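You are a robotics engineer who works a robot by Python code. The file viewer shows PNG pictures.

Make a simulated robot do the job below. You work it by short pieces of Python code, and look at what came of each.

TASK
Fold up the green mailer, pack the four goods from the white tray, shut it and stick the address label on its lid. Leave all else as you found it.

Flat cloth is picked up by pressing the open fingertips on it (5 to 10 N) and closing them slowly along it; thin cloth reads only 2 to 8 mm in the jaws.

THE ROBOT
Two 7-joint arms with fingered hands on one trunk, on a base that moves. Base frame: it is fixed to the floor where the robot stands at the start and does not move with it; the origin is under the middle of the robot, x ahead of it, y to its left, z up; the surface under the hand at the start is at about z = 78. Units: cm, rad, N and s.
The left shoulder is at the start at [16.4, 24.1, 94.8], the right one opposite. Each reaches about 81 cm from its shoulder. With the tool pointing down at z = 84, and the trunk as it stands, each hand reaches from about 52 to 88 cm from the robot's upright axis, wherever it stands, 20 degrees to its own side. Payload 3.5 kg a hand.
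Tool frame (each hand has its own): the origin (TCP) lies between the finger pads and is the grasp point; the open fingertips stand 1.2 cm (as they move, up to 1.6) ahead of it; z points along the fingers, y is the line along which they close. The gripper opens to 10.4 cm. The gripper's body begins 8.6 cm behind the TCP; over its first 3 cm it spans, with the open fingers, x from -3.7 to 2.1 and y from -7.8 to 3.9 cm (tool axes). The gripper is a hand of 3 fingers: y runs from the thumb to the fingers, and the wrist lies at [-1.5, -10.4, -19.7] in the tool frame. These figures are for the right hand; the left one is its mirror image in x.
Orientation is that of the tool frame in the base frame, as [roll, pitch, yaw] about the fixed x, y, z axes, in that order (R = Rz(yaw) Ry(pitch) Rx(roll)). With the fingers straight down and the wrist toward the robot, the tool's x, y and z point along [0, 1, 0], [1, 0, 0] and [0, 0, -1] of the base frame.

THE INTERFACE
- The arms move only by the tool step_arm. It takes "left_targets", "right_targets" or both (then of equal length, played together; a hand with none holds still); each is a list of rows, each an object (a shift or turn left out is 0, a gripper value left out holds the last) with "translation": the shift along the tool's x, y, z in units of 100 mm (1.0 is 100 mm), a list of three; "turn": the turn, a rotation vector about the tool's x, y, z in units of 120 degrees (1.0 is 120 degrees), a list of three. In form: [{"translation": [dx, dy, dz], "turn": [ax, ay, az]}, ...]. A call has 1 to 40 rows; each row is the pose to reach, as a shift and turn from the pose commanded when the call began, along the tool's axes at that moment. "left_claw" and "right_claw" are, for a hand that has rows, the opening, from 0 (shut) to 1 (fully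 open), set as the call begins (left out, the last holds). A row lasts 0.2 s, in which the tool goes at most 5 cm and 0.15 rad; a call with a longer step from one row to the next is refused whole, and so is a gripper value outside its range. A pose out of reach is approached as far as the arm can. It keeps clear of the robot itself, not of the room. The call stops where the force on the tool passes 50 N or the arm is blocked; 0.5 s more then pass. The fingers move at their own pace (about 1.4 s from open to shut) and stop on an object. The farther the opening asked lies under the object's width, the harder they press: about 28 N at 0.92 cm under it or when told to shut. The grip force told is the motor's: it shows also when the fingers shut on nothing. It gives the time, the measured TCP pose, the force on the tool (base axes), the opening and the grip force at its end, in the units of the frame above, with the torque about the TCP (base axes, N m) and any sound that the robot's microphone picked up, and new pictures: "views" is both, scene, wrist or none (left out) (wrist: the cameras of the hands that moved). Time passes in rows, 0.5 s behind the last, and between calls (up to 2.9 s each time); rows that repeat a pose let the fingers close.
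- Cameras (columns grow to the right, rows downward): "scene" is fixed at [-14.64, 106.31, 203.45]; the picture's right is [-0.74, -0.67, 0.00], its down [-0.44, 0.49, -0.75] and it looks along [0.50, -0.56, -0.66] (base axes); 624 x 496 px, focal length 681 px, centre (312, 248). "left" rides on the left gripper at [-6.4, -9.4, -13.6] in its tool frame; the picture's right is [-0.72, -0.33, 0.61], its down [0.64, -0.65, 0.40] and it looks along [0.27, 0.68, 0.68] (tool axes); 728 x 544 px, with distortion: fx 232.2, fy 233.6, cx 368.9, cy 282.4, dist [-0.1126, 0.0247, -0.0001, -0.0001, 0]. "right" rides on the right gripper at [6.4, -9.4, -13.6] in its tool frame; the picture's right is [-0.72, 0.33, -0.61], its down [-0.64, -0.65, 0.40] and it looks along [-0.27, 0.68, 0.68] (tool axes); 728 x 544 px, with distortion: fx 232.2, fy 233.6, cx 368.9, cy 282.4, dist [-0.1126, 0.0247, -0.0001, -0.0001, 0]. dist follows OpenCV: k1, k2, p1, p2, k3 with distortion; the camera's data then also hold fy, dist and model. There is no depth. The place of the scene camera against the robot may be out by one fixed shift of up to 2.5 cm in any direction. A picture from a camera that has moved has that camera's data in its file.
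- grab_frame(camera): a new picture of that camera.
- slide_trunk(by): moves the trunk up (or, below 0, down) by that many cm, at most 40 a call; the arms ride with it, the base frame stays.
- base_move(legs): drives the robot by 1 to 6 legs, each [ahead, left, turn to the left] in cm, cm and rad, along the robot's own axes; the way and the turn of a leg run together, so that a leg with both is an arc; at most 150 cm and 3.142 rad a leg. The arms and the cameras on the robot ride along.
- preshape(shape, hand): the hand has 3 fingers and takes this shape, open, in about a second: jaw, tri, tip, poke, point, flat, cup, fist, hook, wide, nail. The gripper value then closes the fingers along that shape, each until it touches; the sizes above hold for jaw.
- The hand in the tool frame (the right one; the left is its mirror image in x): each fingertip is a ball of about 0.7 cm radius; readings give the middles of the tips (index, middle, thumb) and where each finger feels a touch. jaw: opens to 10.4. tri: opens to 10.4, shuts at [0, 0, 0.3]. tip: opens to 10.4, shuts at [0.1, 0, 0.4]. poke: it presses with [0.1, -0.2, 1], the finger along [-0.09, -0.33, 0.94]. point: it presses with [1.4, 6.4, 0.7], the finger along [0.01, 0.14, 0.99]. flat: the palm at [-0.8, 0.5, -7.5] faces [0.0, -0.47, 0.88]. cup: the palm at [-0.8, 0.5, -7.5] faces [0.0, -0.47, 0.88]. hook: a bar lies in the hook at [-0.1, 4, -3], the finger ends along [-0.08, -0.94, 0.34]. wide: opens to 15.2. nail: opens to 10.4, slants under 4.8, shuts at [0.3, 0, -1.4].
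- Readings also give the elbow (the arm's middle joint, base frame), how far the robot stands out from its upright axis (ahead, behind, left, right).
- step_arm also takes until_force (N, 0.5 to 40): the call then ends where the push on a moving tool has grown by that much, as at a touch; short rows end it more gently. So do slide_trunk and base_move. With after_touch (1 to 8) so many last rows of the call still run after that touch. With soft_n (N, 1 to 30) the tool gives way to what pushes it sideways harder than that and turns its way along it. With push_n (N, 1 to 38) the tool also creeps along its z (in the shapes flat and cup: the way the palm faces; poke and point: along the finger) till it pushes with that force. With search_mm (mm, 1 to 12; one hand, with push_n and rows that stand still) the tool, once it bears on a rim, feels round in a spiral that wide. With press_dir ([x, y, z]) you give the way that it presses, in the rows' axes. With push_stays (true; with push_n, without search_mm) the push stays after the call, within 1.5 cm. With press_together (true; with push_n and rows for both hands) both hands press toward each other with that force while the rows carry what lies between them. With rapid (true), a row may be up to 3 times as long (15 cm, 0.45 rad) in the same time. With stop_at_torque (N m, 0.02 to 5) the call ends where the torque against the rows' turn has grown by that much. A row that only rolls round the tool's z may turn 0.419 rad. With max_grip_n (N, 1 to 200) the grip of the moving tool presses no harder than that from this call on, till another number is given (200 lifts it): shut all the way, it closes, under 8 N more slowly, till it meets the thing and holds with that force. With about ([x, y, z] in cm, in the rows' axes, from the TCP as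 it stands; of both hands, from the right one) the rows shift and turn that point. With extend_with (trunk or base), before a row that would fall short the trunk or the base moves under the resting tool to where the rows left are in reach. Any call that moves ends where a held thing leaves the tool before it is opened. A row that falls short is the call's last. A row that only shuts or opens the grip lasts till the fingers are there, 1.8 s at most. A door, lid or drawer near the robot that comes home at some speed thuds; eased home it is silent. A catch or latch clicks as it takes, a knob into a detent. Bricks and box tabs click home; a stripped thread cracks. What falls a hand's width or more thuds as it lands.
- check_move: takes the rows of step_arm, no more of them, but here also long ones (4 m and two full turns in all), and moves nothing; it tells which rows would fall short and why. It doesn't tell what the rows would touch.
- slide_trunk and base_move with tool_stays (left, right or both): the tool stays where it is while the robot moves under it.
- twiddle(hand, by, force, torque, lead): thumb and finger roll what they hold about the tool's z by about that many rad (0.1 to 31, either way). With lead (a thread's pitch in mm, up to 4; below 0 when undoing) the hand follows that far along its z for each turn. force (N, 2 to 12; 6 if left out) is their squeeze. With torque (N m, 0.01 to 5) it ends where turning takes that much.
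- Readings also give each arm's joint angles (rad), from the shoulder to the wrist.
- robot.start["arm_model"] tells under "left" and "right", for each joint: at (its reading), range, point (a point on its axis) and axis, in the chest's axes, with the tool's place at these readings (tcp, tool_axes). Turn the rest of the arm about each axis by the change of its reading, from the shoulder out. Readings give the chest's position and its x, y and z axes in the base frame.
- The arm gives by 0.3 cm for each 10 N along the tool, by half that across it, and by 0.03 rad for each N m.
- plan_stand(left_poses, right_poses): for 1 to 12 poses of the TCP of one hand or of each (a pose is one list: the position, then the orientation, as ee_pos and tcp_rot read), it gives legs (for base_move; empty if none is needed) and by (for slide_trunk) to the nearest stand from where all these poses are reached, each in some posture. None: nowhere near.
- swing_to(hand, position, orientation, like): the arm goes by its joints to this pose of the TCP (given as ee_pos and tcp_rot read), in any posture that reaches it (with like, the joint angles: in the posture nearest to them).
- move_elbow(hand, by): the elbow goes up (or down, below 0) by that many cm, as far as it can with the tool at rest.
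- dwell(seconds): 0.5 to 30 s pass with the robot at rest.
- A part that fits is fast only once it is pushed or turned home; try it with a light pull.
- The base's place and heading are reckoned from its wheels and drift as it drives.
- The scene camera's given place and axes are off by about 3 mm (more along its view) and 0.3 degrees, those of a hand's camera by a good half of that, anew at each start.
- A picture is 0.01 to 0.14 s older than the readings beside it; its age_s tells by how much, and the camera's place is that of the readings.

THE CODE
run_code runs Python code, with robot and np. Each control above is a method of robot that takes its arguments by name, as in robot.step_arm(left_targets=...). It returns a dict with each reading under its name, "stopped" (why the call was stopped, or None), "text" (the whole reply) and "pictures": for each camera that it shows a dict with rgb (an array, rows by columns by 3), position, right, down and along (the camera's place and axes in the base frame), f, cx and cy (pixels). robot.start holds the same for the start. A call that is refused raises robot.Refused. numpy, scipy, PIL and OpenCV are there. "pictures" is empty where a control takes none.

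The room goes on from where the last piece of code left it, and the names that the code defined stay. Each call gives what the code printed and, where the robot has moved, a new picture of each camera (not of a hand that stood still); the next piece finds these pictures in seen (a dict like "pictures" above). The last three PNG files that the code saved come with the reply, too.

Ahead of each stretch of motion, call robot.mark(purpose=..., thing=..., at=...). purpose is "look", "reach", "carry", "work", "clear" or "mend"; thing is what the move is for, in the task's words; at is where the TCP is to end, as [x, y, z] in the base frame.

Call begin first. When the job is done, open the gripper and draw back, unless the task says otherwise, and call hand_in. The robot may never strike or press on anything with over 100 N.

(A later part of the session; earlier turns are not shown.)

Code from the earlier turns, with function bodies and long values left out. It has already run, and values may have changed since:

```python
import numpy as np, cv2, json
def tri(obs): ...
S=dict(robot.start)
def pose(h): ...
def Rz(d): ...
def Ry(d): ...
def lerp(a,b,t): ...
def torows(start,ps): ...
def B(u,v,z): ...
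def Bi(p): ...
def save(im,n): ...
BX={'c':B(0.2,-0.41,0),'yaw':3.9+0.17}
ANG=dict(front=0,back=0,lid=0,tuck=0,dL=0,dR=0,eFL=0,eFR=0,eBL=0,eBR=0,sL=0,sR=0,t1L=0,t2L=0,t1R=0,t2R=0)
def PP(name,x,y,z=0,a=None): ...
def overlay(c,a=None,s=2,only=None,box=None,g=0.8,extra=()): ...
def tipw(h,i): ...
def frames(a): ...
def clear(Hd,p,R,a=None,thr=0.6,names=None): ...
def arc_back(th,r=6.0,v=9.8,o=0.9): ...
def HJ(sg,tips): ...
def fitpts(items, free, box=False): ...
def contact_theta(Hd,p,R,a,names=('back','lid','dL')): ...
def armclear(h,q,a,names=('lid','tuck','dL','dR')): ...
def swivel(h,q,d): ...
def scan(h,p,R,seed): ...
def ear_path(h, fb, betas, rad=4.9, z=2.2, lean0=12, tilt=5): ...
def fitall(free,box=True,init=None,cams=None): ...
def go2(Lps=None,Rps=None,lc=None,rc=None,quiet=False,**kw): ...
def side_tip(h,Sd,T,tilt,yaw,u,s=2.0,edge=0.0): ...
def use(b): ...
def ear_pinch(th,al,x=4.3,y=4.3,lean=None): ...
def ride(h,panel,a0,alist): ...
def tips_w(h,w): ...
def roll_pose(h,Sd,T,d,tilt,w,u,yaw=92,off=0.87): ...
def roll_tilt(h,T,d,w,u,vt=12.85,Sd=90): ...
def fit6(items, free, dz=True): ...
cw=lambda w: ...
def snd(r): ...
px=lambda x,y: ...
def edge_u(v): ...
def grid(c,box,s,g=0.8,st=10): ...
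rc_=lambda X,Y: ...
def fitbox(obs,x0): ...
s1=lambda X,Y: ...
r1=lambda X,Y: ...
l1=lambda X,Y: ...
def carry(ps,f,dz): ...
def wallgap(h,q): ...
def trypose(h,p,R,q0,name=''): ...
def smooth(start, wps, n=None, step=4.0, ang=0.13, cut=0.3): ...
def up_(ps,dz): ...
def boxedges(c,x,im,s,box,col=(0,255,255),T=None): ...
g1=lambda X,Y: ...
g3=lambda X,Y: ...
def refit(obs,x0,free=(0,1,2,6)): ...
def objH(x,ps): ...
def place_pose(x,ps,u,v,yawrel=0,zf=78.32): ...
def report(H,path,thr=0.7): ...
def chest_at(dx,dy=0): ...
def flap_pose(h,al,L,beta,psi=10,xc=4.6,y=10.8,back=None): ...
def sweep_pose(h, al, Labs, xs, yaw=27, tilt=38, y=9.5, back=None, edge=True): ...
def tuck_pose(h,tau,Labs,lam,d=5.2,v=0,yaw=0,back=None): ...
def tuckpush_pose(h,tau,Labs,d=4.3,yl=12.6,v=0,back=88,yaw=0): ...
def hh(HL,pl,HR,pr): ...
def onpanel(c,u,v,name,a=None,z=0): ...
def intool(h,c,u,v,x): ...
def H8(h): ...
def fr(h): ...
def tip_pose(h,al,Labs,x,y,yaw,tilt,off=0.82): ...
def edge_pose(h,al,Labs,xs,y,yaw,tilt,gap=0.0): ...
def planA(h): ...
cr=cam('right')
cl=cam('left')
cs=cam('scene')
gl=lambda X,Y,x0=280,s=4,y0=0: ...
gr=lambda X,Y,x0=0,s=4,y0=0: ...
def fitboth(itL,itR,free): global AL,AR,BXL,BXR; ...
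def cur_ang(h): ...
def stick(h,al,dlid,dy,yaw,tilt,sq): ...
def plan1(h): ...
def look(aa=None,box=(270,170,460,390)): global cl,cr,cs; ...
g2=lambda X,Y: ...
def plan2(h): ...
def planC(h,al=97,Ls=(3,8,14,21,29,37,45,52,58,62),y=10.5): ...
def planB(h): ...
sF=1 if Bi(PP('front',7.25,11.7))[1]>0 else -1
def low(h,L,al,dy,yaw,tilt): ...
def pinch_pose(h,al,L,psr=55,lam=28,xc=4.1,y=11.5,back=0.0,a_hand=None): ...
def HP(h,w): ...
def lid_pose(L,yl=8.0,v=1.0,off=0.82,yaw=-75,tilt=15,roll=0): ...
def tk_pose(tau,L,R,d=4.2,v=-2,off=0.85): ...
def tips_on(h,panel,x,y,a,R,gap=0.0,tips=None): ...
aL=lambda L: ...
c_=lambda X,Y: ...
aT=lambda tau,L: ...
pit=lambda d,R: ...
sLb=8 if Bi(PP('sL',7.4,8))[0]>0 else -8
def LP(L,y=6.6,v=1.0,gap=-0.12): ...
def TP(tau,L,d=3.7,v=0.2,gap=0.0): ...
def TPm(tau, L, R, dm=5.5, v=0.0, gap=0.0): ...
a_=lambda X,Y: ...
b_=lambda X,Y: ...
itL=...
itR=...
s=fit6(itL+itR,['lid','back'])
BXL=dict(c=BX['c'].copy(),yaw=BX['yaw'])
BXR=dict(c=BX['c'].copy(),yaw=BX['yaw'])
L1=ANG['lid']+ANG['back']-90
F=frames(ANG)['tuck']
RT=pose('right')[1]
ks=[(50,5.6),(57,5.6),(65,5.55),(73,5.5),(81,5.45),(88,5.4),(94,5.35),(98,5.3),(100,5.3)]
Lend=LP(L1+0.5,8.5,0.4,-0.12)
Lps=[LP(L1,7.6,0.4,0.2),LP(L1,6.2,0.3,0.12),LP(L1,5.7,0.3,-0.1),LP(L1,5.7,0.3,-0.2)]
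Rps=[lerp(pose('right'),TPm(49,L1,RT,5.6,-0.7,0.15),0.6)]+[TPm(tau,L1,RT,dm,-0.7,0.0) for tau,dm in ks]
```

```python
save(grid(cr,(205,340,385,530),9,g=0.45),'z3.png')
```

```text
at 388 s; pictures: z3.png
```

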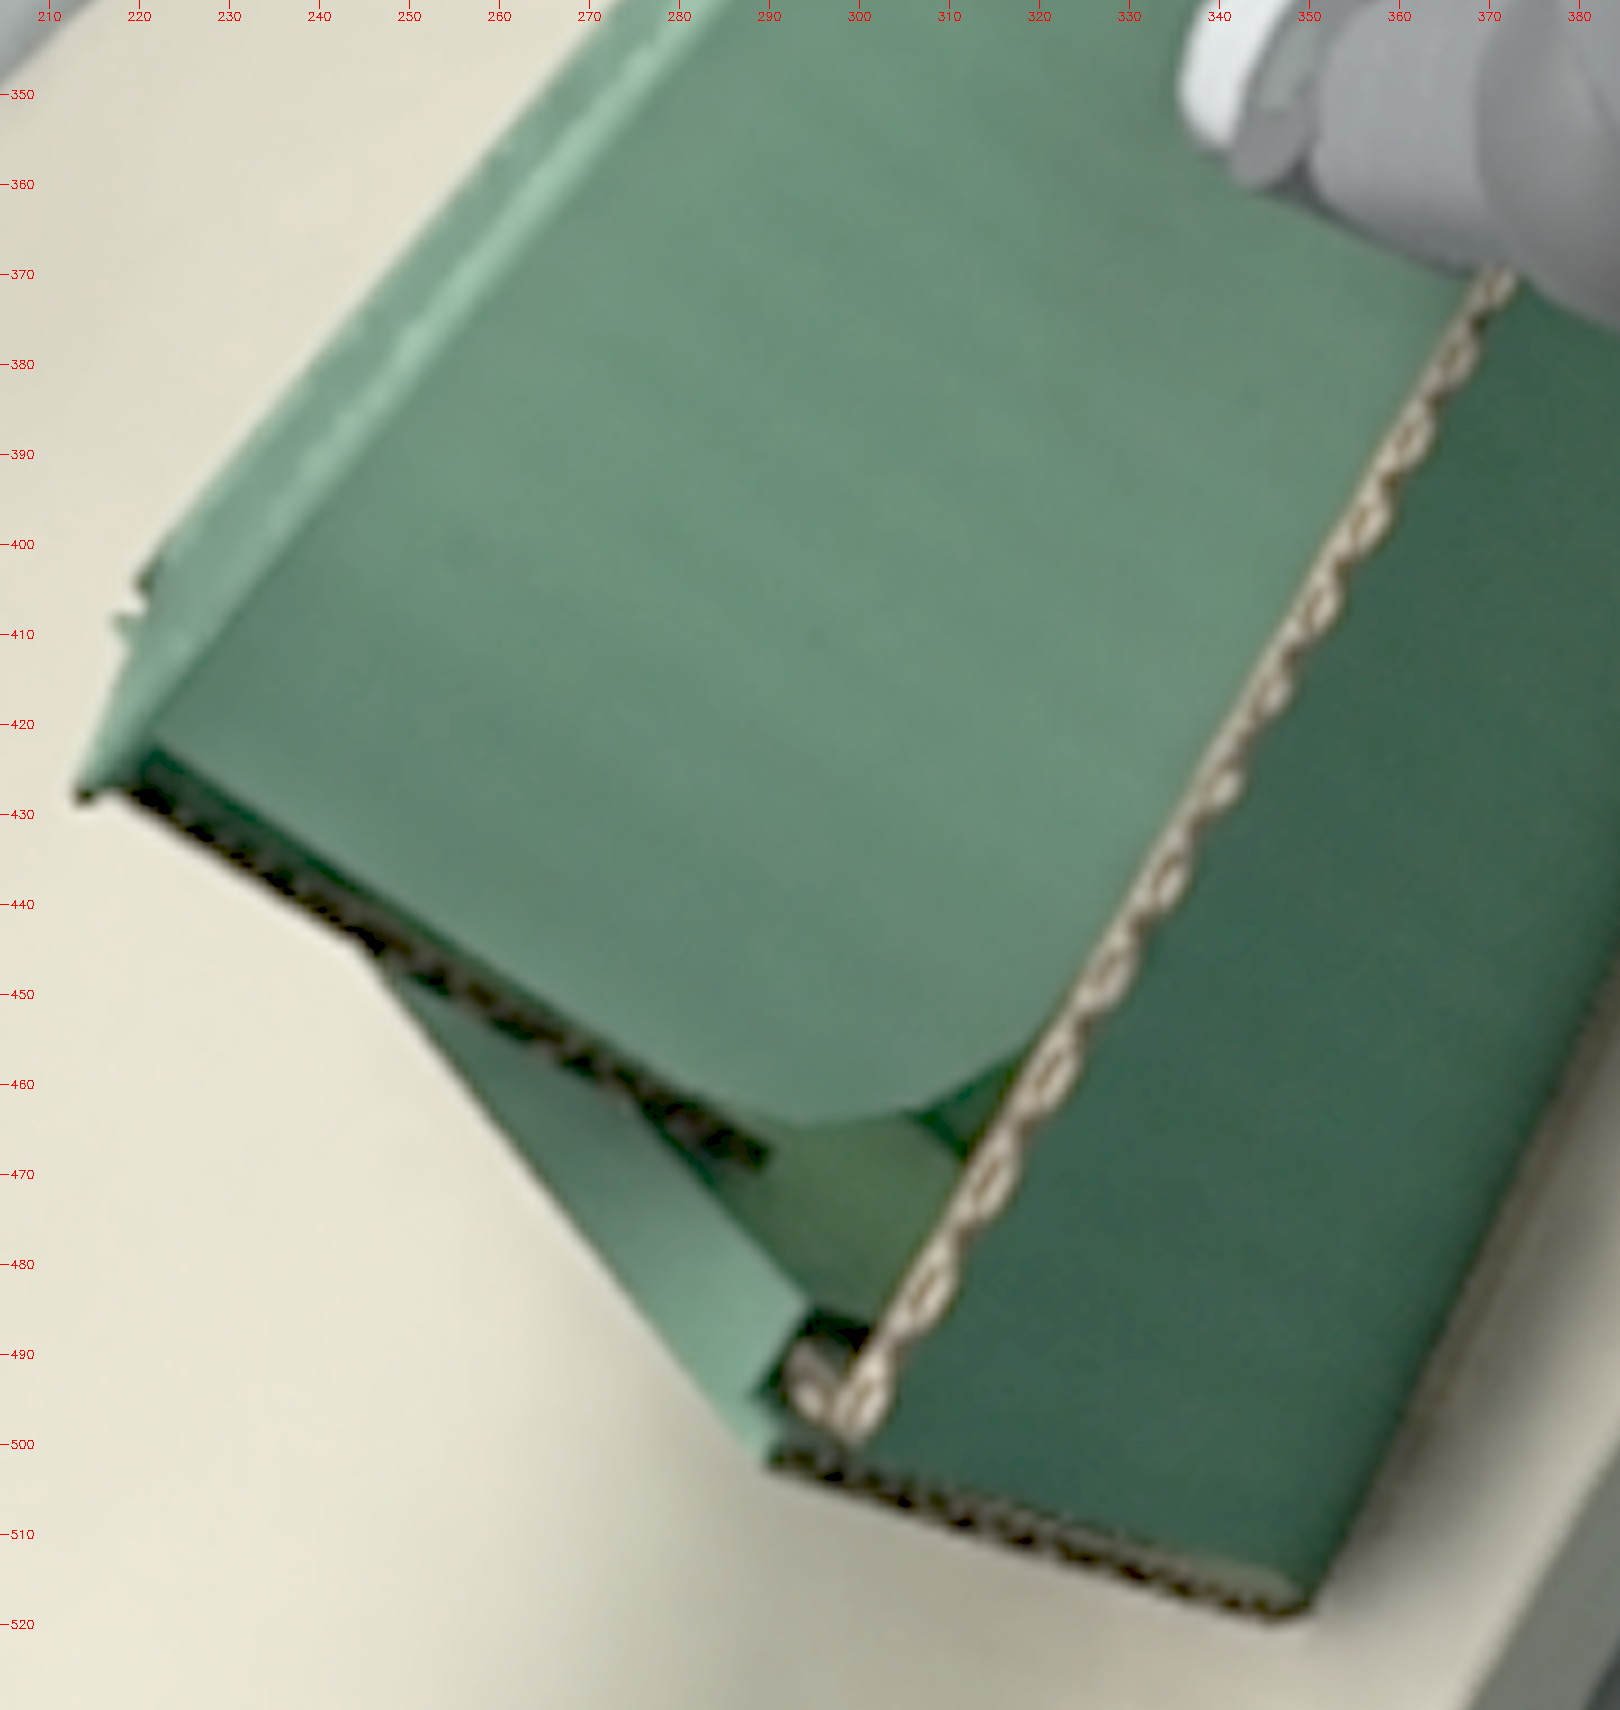

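```python
look({})
```

```text
at 388 s; pictures: lr.png, s_box.png
```

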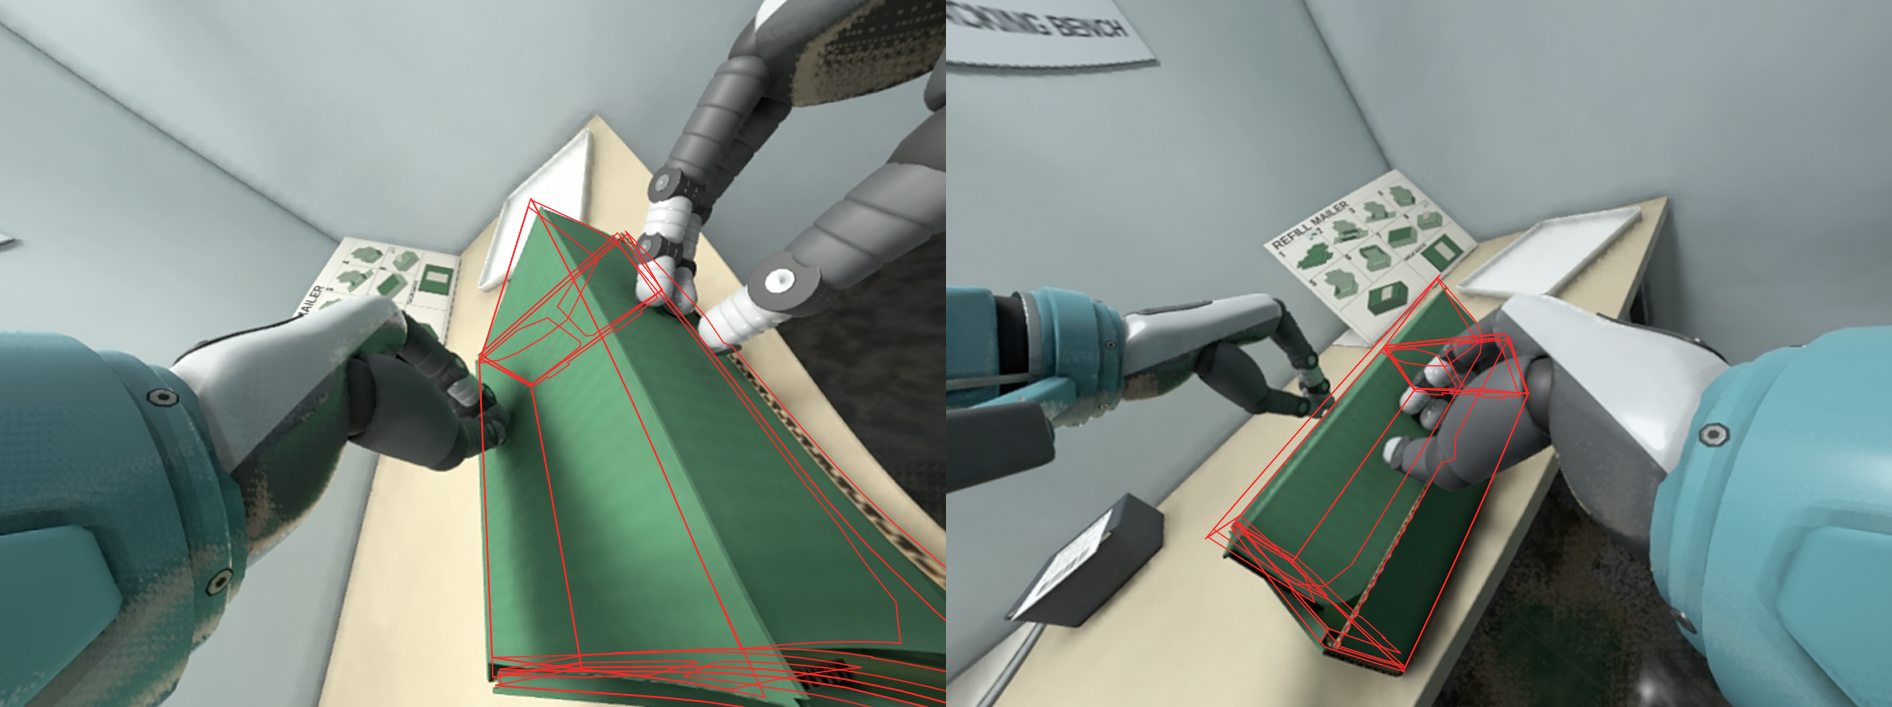

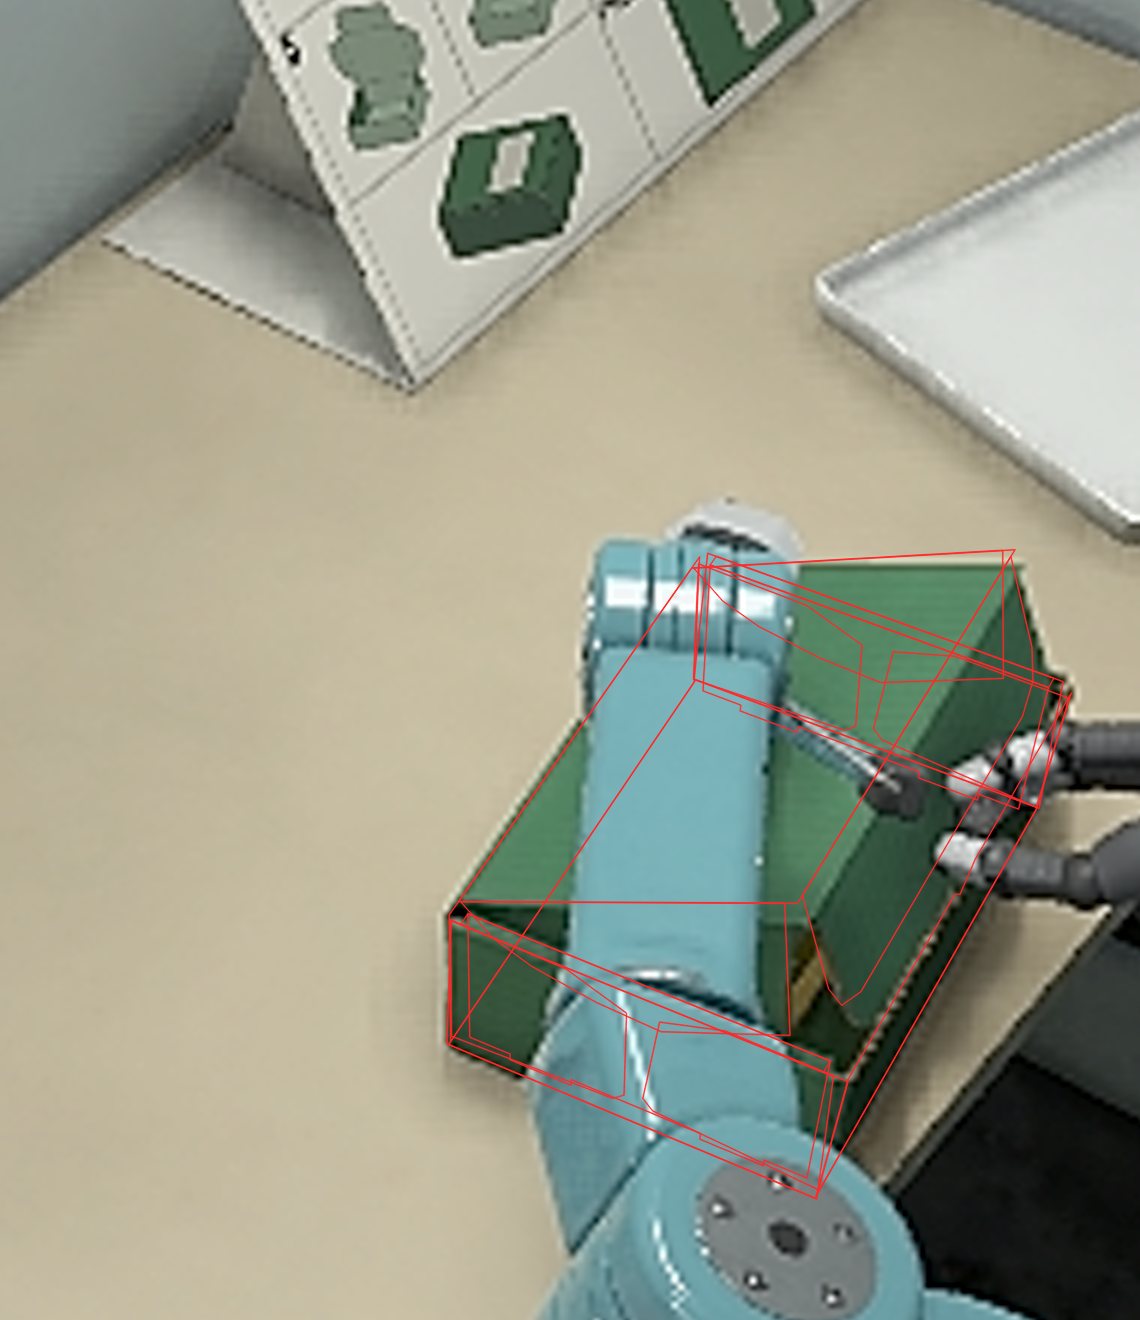

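```python
use(BXL)
for h in('left','right'):
    print(h,[Bi(tipw(h,i)).round(2) for i in range(3)])
print('wall top',Bi(PP('front',7.25,3)).round(2),'hinge',Bi(PP('lid',0,0)).round(2))
for L in (66,67,68,70,72,74,76,80,85,90):
    for tau in (92,97):
        a=aT(tau,L);print(L,tau,'crease',Bi(PP('tuck',0,0,a=a)).round(2),'tip',Bi(PP('tuck',6.6,0,a=a)).round(2))
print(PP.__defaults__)
for L in (67,70,74): print(L,LP(L,5.9,1.0,-0.3)[0].round(2),Bi(LP(L,5.9,1.0,-0.3)[0]).round(2))
print(Bi(pose('left')[0]))
save(overlay(cl,aT(92,67),s=2.5,only=['lid','tuck','front']),'a.png')
save(overlay(cr,aT(92,67),s=2.5,only=['lid','tuck','front']),'b.png')
save(overlay(cs,aT(92,67),s=6,box=(270,170,460,390),only=['lid','tuck','front']),'c.png')
```

```text
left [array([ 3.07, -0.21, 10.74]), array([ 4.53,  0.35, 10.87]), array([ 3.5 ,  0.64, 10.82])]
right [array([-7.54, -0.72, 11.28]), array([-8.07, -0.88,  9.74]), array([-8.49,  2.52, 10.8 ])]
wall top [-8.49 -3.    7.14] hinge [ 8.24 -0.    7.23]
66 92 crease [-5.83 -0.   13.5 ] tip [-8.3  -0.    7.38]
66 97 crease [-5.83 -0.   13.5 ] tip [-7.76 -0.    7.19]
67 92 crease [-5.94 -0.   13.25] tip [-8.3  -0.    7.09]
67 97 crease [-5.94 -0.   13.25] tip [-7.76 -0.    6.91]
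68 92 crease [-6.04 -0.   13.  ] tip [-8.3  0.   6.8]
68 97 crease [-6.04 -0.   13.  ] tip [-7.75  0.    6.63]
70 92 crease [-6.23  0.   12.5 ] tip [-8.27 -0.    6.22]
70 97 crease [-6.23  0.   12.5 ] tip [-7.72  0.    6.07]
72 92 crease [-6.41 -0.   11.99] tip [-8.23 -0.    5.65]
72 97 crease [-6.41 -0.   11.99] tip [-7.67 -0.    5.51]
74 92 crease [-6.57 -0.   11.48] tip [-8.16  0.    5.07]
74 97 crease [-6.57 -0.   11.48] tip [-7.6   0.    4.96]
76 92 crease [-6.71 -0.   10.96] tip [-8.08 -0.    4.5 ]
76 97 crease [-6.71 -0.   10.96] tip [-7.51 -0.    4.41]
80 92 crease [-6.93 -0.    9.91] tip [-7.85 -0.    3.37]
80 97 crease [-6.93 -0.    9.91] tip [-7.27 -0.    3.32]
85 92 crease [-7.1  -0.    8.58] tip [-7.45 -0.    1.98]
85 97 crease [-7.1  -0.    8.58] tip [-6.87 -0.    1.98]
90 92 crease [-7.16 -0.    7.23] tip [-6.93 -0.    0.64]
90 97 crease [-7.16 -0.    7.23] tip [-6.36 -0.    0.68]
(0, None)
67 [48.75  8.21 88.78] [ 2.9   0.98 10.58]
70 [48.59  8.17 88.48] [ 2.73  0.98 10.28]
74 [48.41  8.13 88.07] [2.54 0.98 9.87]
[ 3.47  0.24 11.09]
at 388 s; pictures: a.png, b.png, c.png
```

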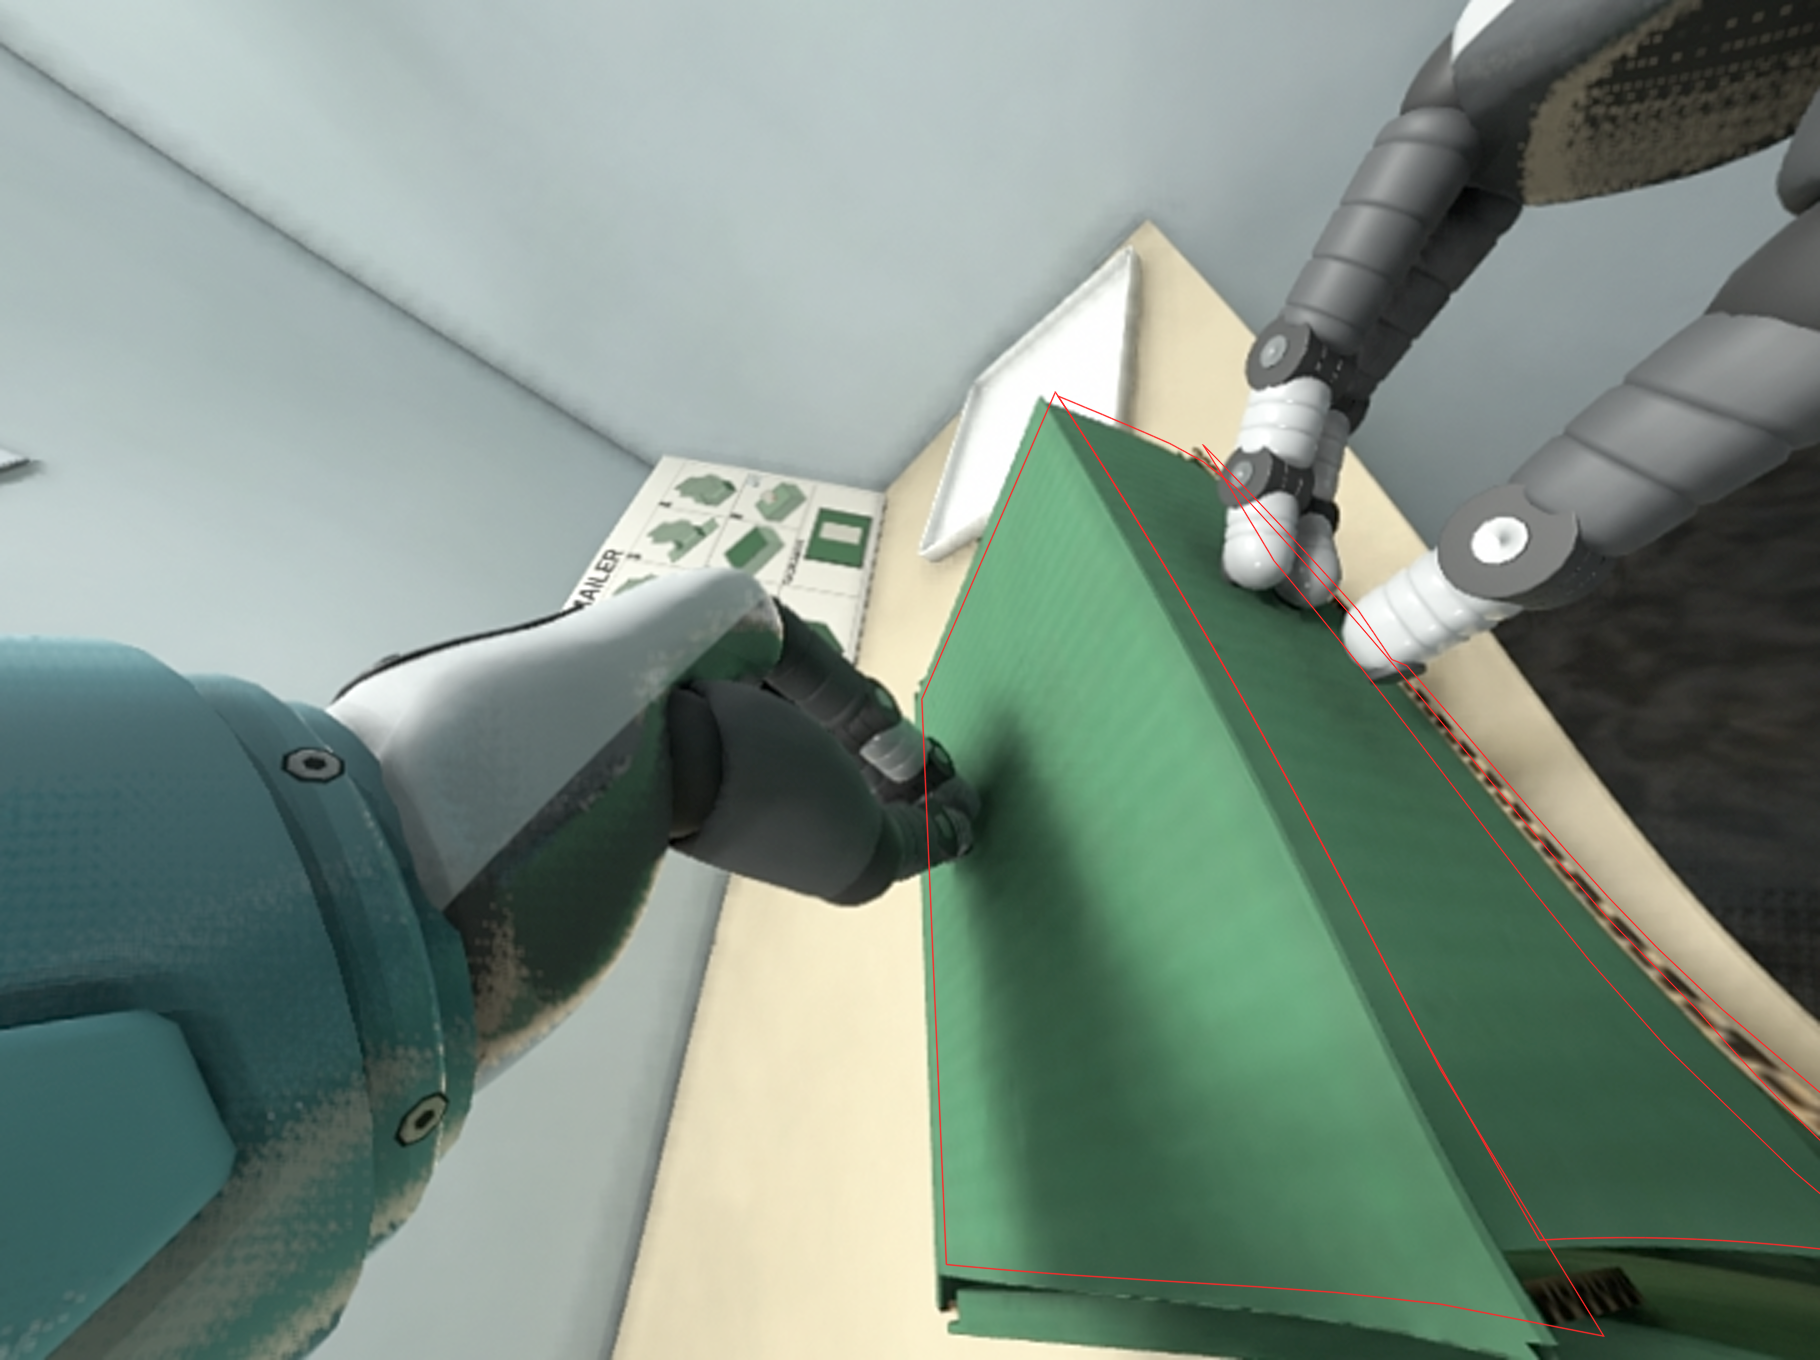

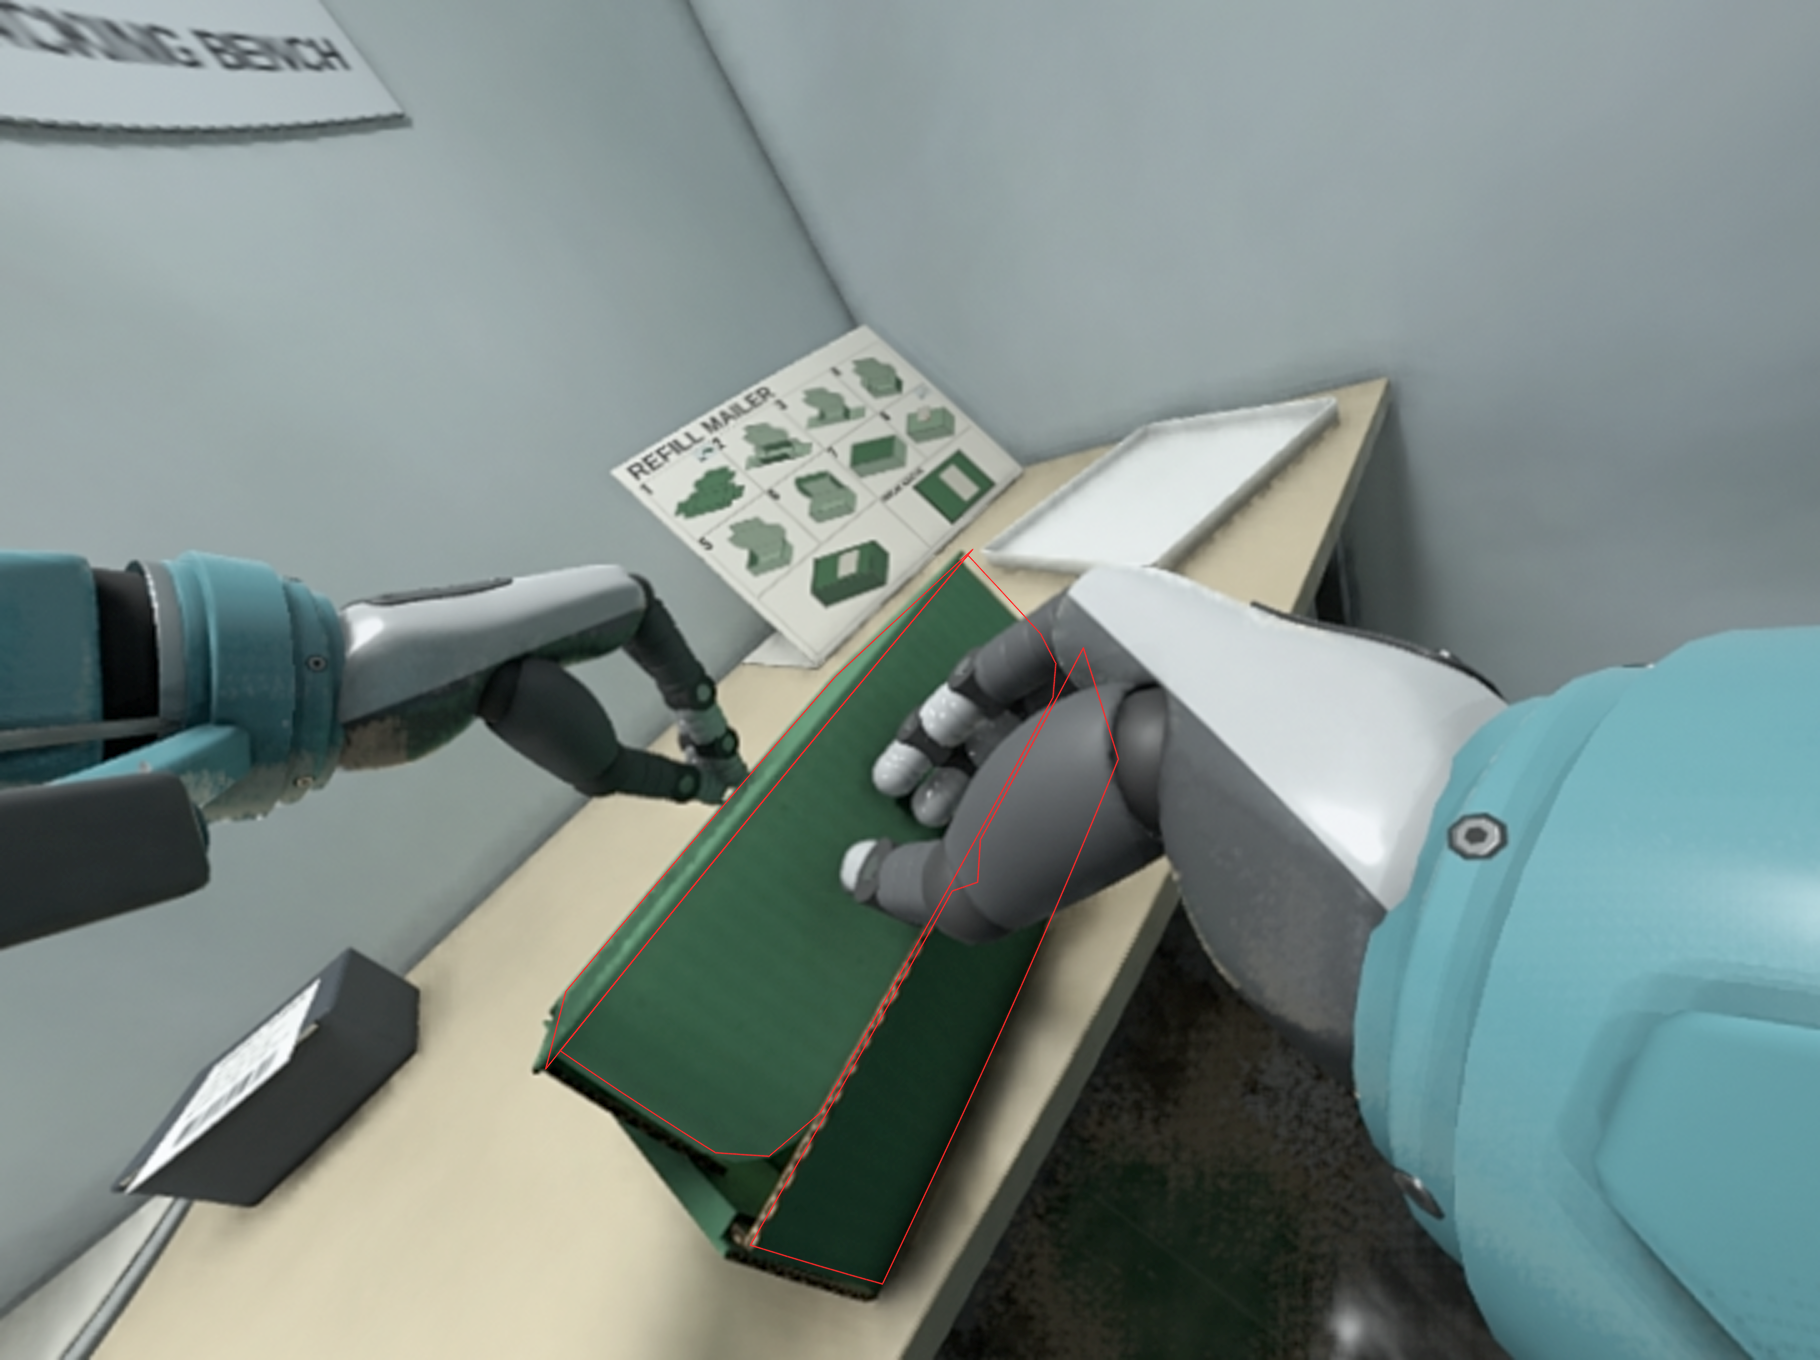

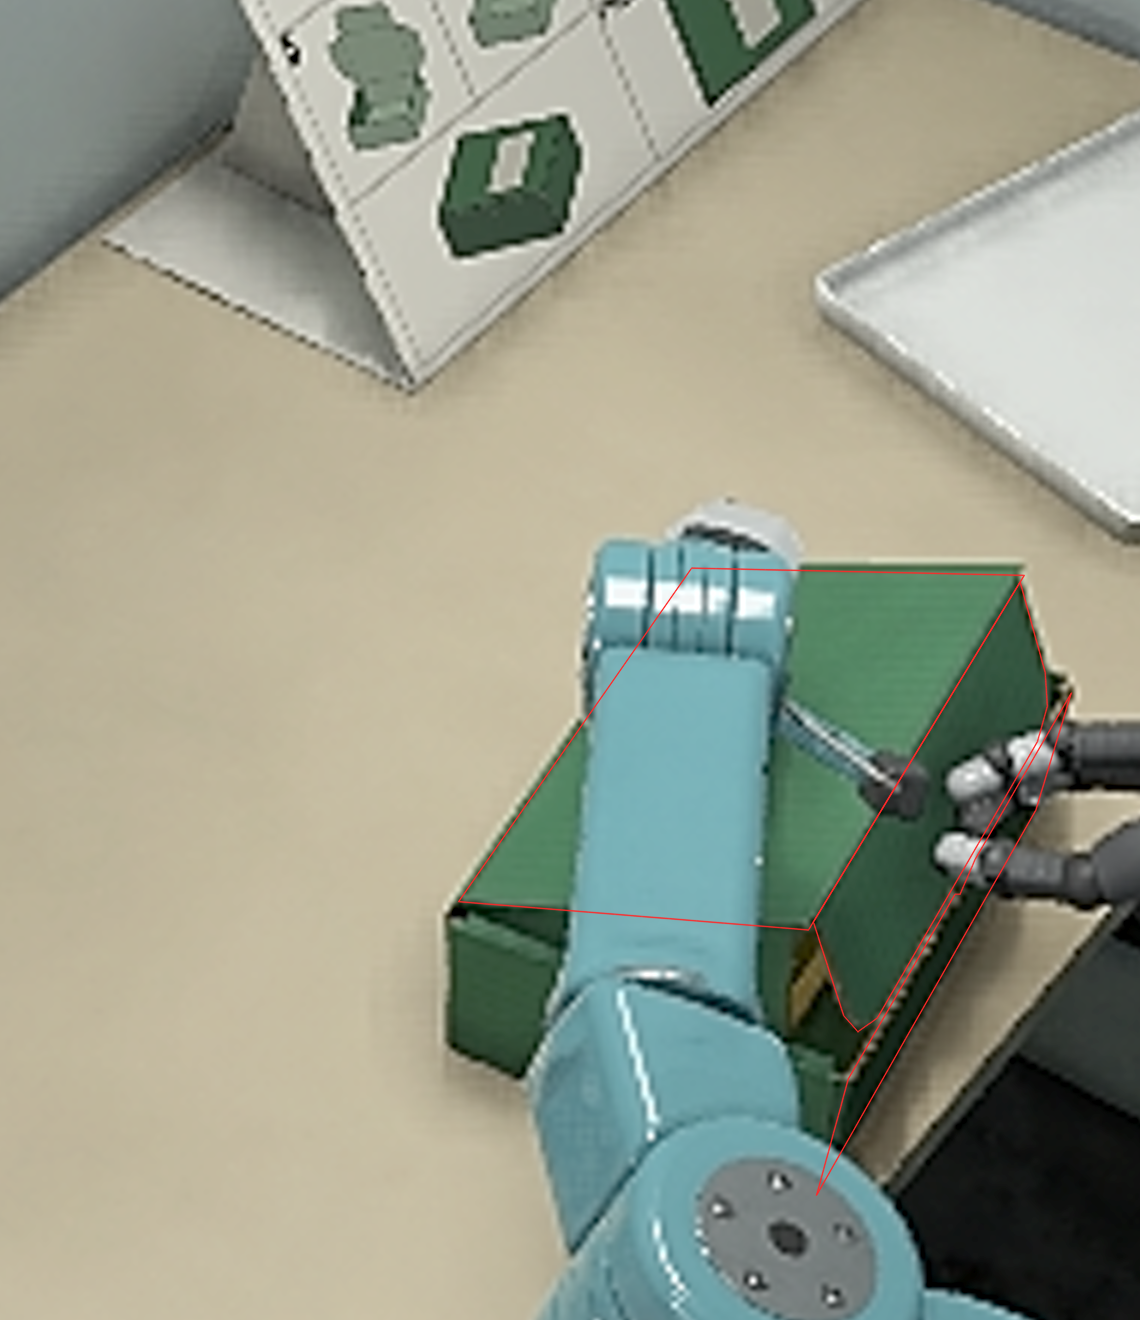

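```python
use(BXL)
def rotlid(p,dL,h0=(8.3,7.23)):
    b=Bi(p);x=b[0]-h0[0];z=b[2]-h0[1];t=np.radians(dL)
    return B(h0[0]+x*np.cos(t)-z*np.sin(t),b[1],h0[1]+x*np.sin(t)+z*np.cos(t))
pl,Rl=pose('left');pr,Rr=pose('right');ti=tipw('left',0)
U=Rz(BX['yaw'])[:,0]
dl=[0.5,1.5,3,5,7,8.5];du=[0.15,0.3,0.38,0.42,0.42,0.42];dz=[0,0.03,0.1,0.25,0.4,0.55]
Lps=[(pl+rotlid(ti,d)-ti,Rl) for d in dl];Rps=[(pr+U*a-[0,0,b],Rr) for a,b in zip(du,dz)]
print([ (p-pl).round(2) for p,_ in Lps])
robot.mark(purpose='work',thing='mailer lid',at=Lps[-1][0].tolist())
r=go2(Lps,Rps,until_force=8)
look(aT(94,74))
```

```text
[array([-0.03, -0.01, -0.05]), array([-0.09, -0.02, -0.14]), array([-0.17, -0.04, -0.28]), array([-0.28, -0.06, -0.47]), array([-0.38, -0.09, -0.66]), array([-0.45, -0.1 , -0.81])]
t 390.1 stopped: stopped in row 6 (left hand): the force on the tool changed by as much as was asked; the commanded pose now lies on the row's line, as far along as the tool got
  left [49.31, 7.75, 89.15] rot [2.926, -0.138, 0.477] F [1.1, 1.0, 1.8] T [0.01, 0.02, 0.01] op 0.0 grip 12.2 elb [24.16, 41.94, 105.67]
     tips [[-0.5, 0.28, 0.41], [1.02, 0.08, 0.39], [0.09, -0.43, 0.2]] q [2.353, 0.435, -1.799, 1.454, 1.911, -0.682, -0.171]
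  right [38.36, 5.73, 88.45] rot [-3.125, -1.22, 0.415] F [-1.8, 0.6, 0.9] T [0.02, 0.01, -0.04] op 1.79 grip 0.0 elb [22.92, -13.56, 111.38]
     tips [[0.62, 1.65, 0.41], [-1.08, 1.7, 0.42], [0.0, -1.72, 0.34]] q [2.564, -0.007, -2.054, 2.243, -2.211, 1.847, 0.693]
   right_touch : [[0.85, 1.7, 1.3], None, None]
   left joints allow a turn about the tool's z of : [1.047, -2.618]
   right joints allow a turn about the tool's z of : [4.538, -1.047]
   stopped in row 6 (left hand) : the force on the tool changed by as much as was asked; the commanded pose now lies on the row's line, as far along as the tool got
at 390 s; pictures: scene, right, lr.png, s_box.png
```

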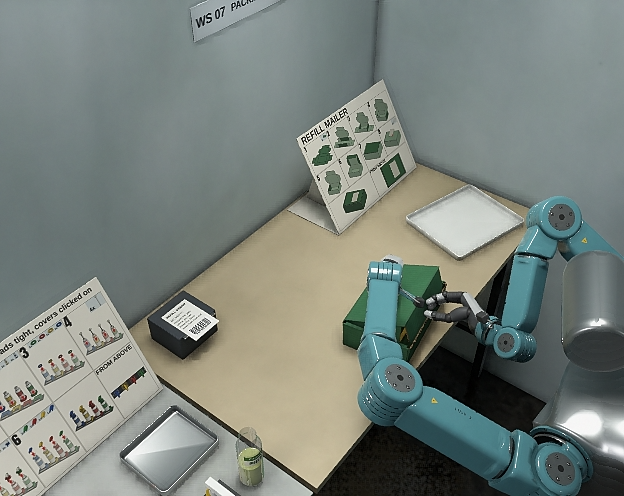

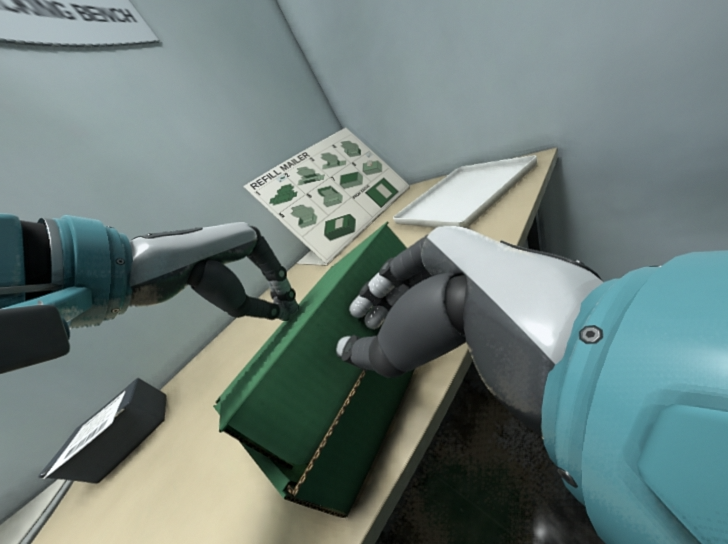

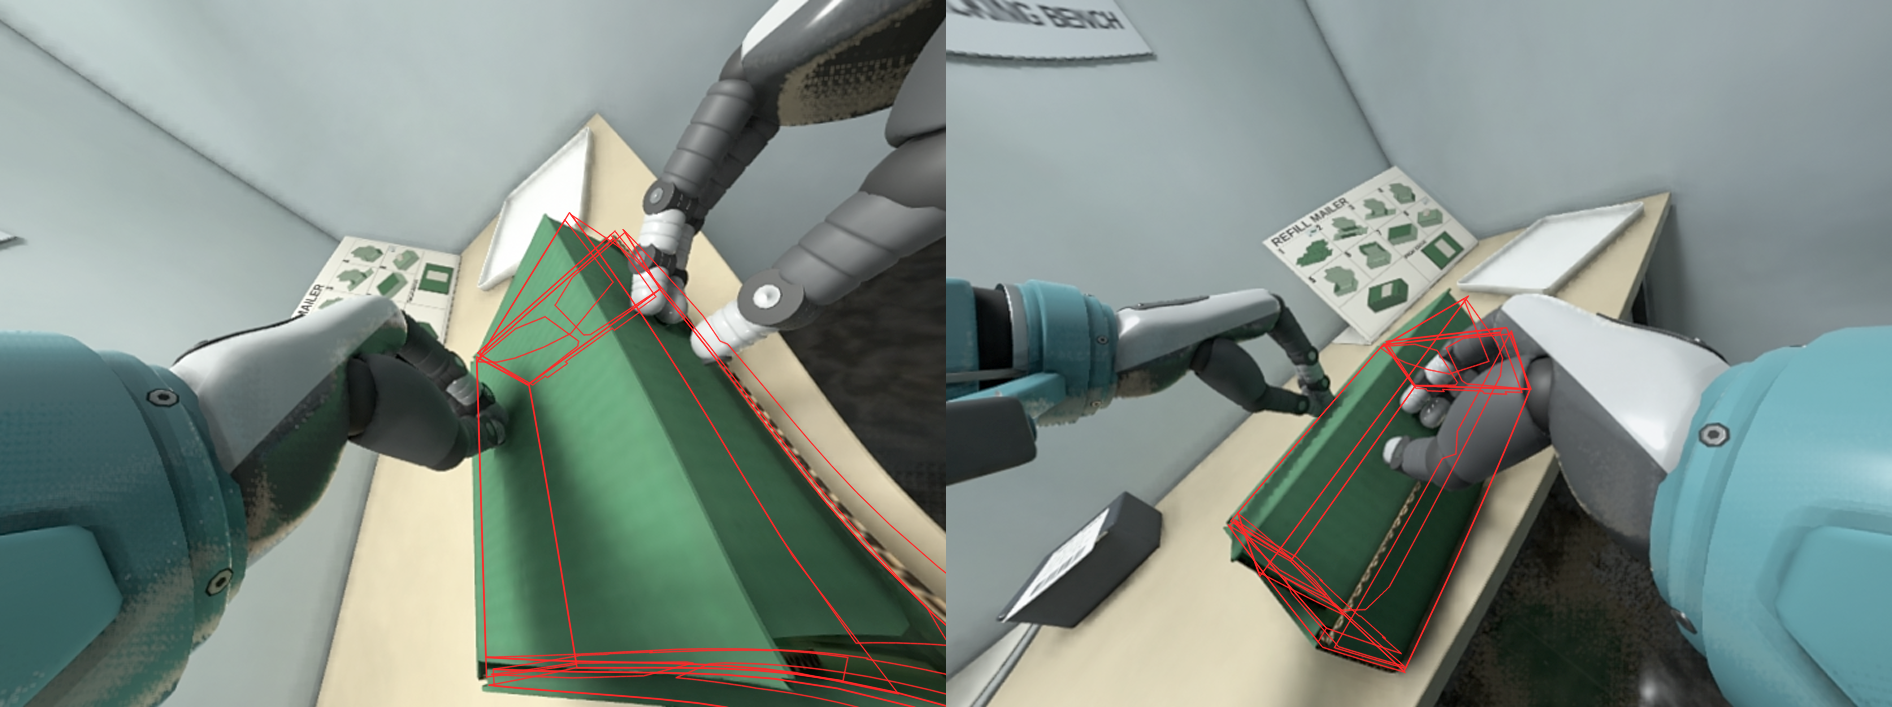

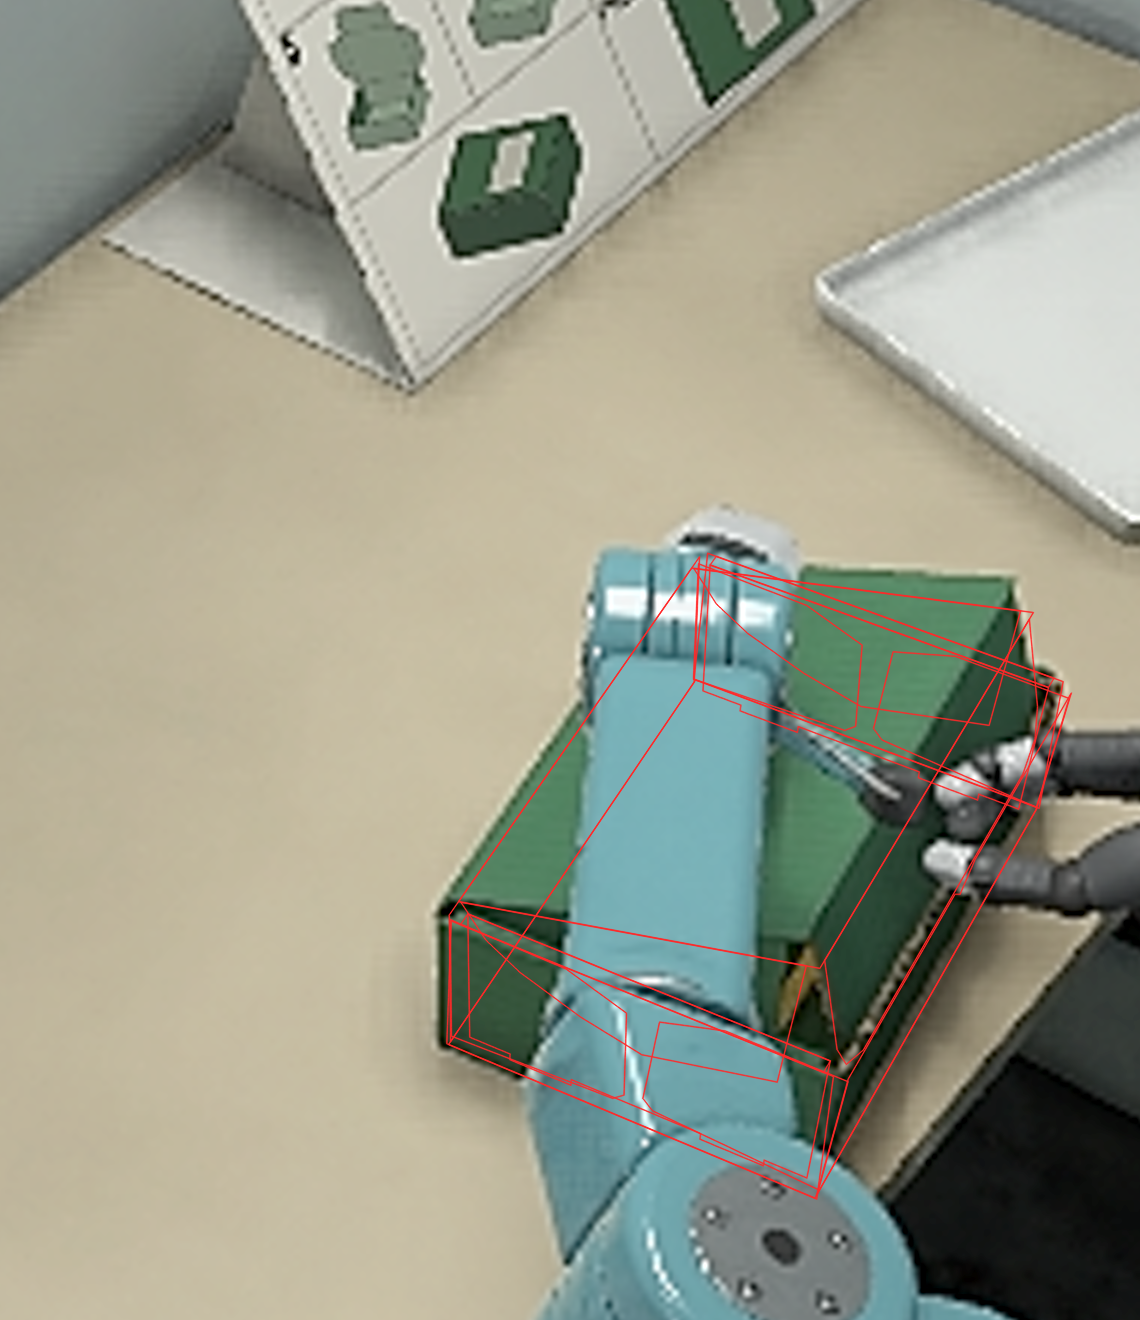

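```python
save(grid(cl,(520,380,728,544),7,g=0.55),'a.png')
save(grid(cr,(200,380,380,530),8,g=0.55),'b.png')
save(grid(cs,(380,255,460,365),12,g=0.55),'c.png')
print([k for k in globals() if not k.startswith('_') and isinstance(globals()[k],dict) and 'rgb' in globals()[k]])
```

```text
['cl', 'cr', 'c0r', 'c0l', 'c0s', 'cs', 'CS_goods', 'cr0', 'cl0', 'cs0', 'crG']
at 390 s; pictures: a.png, b.png, c.png
```

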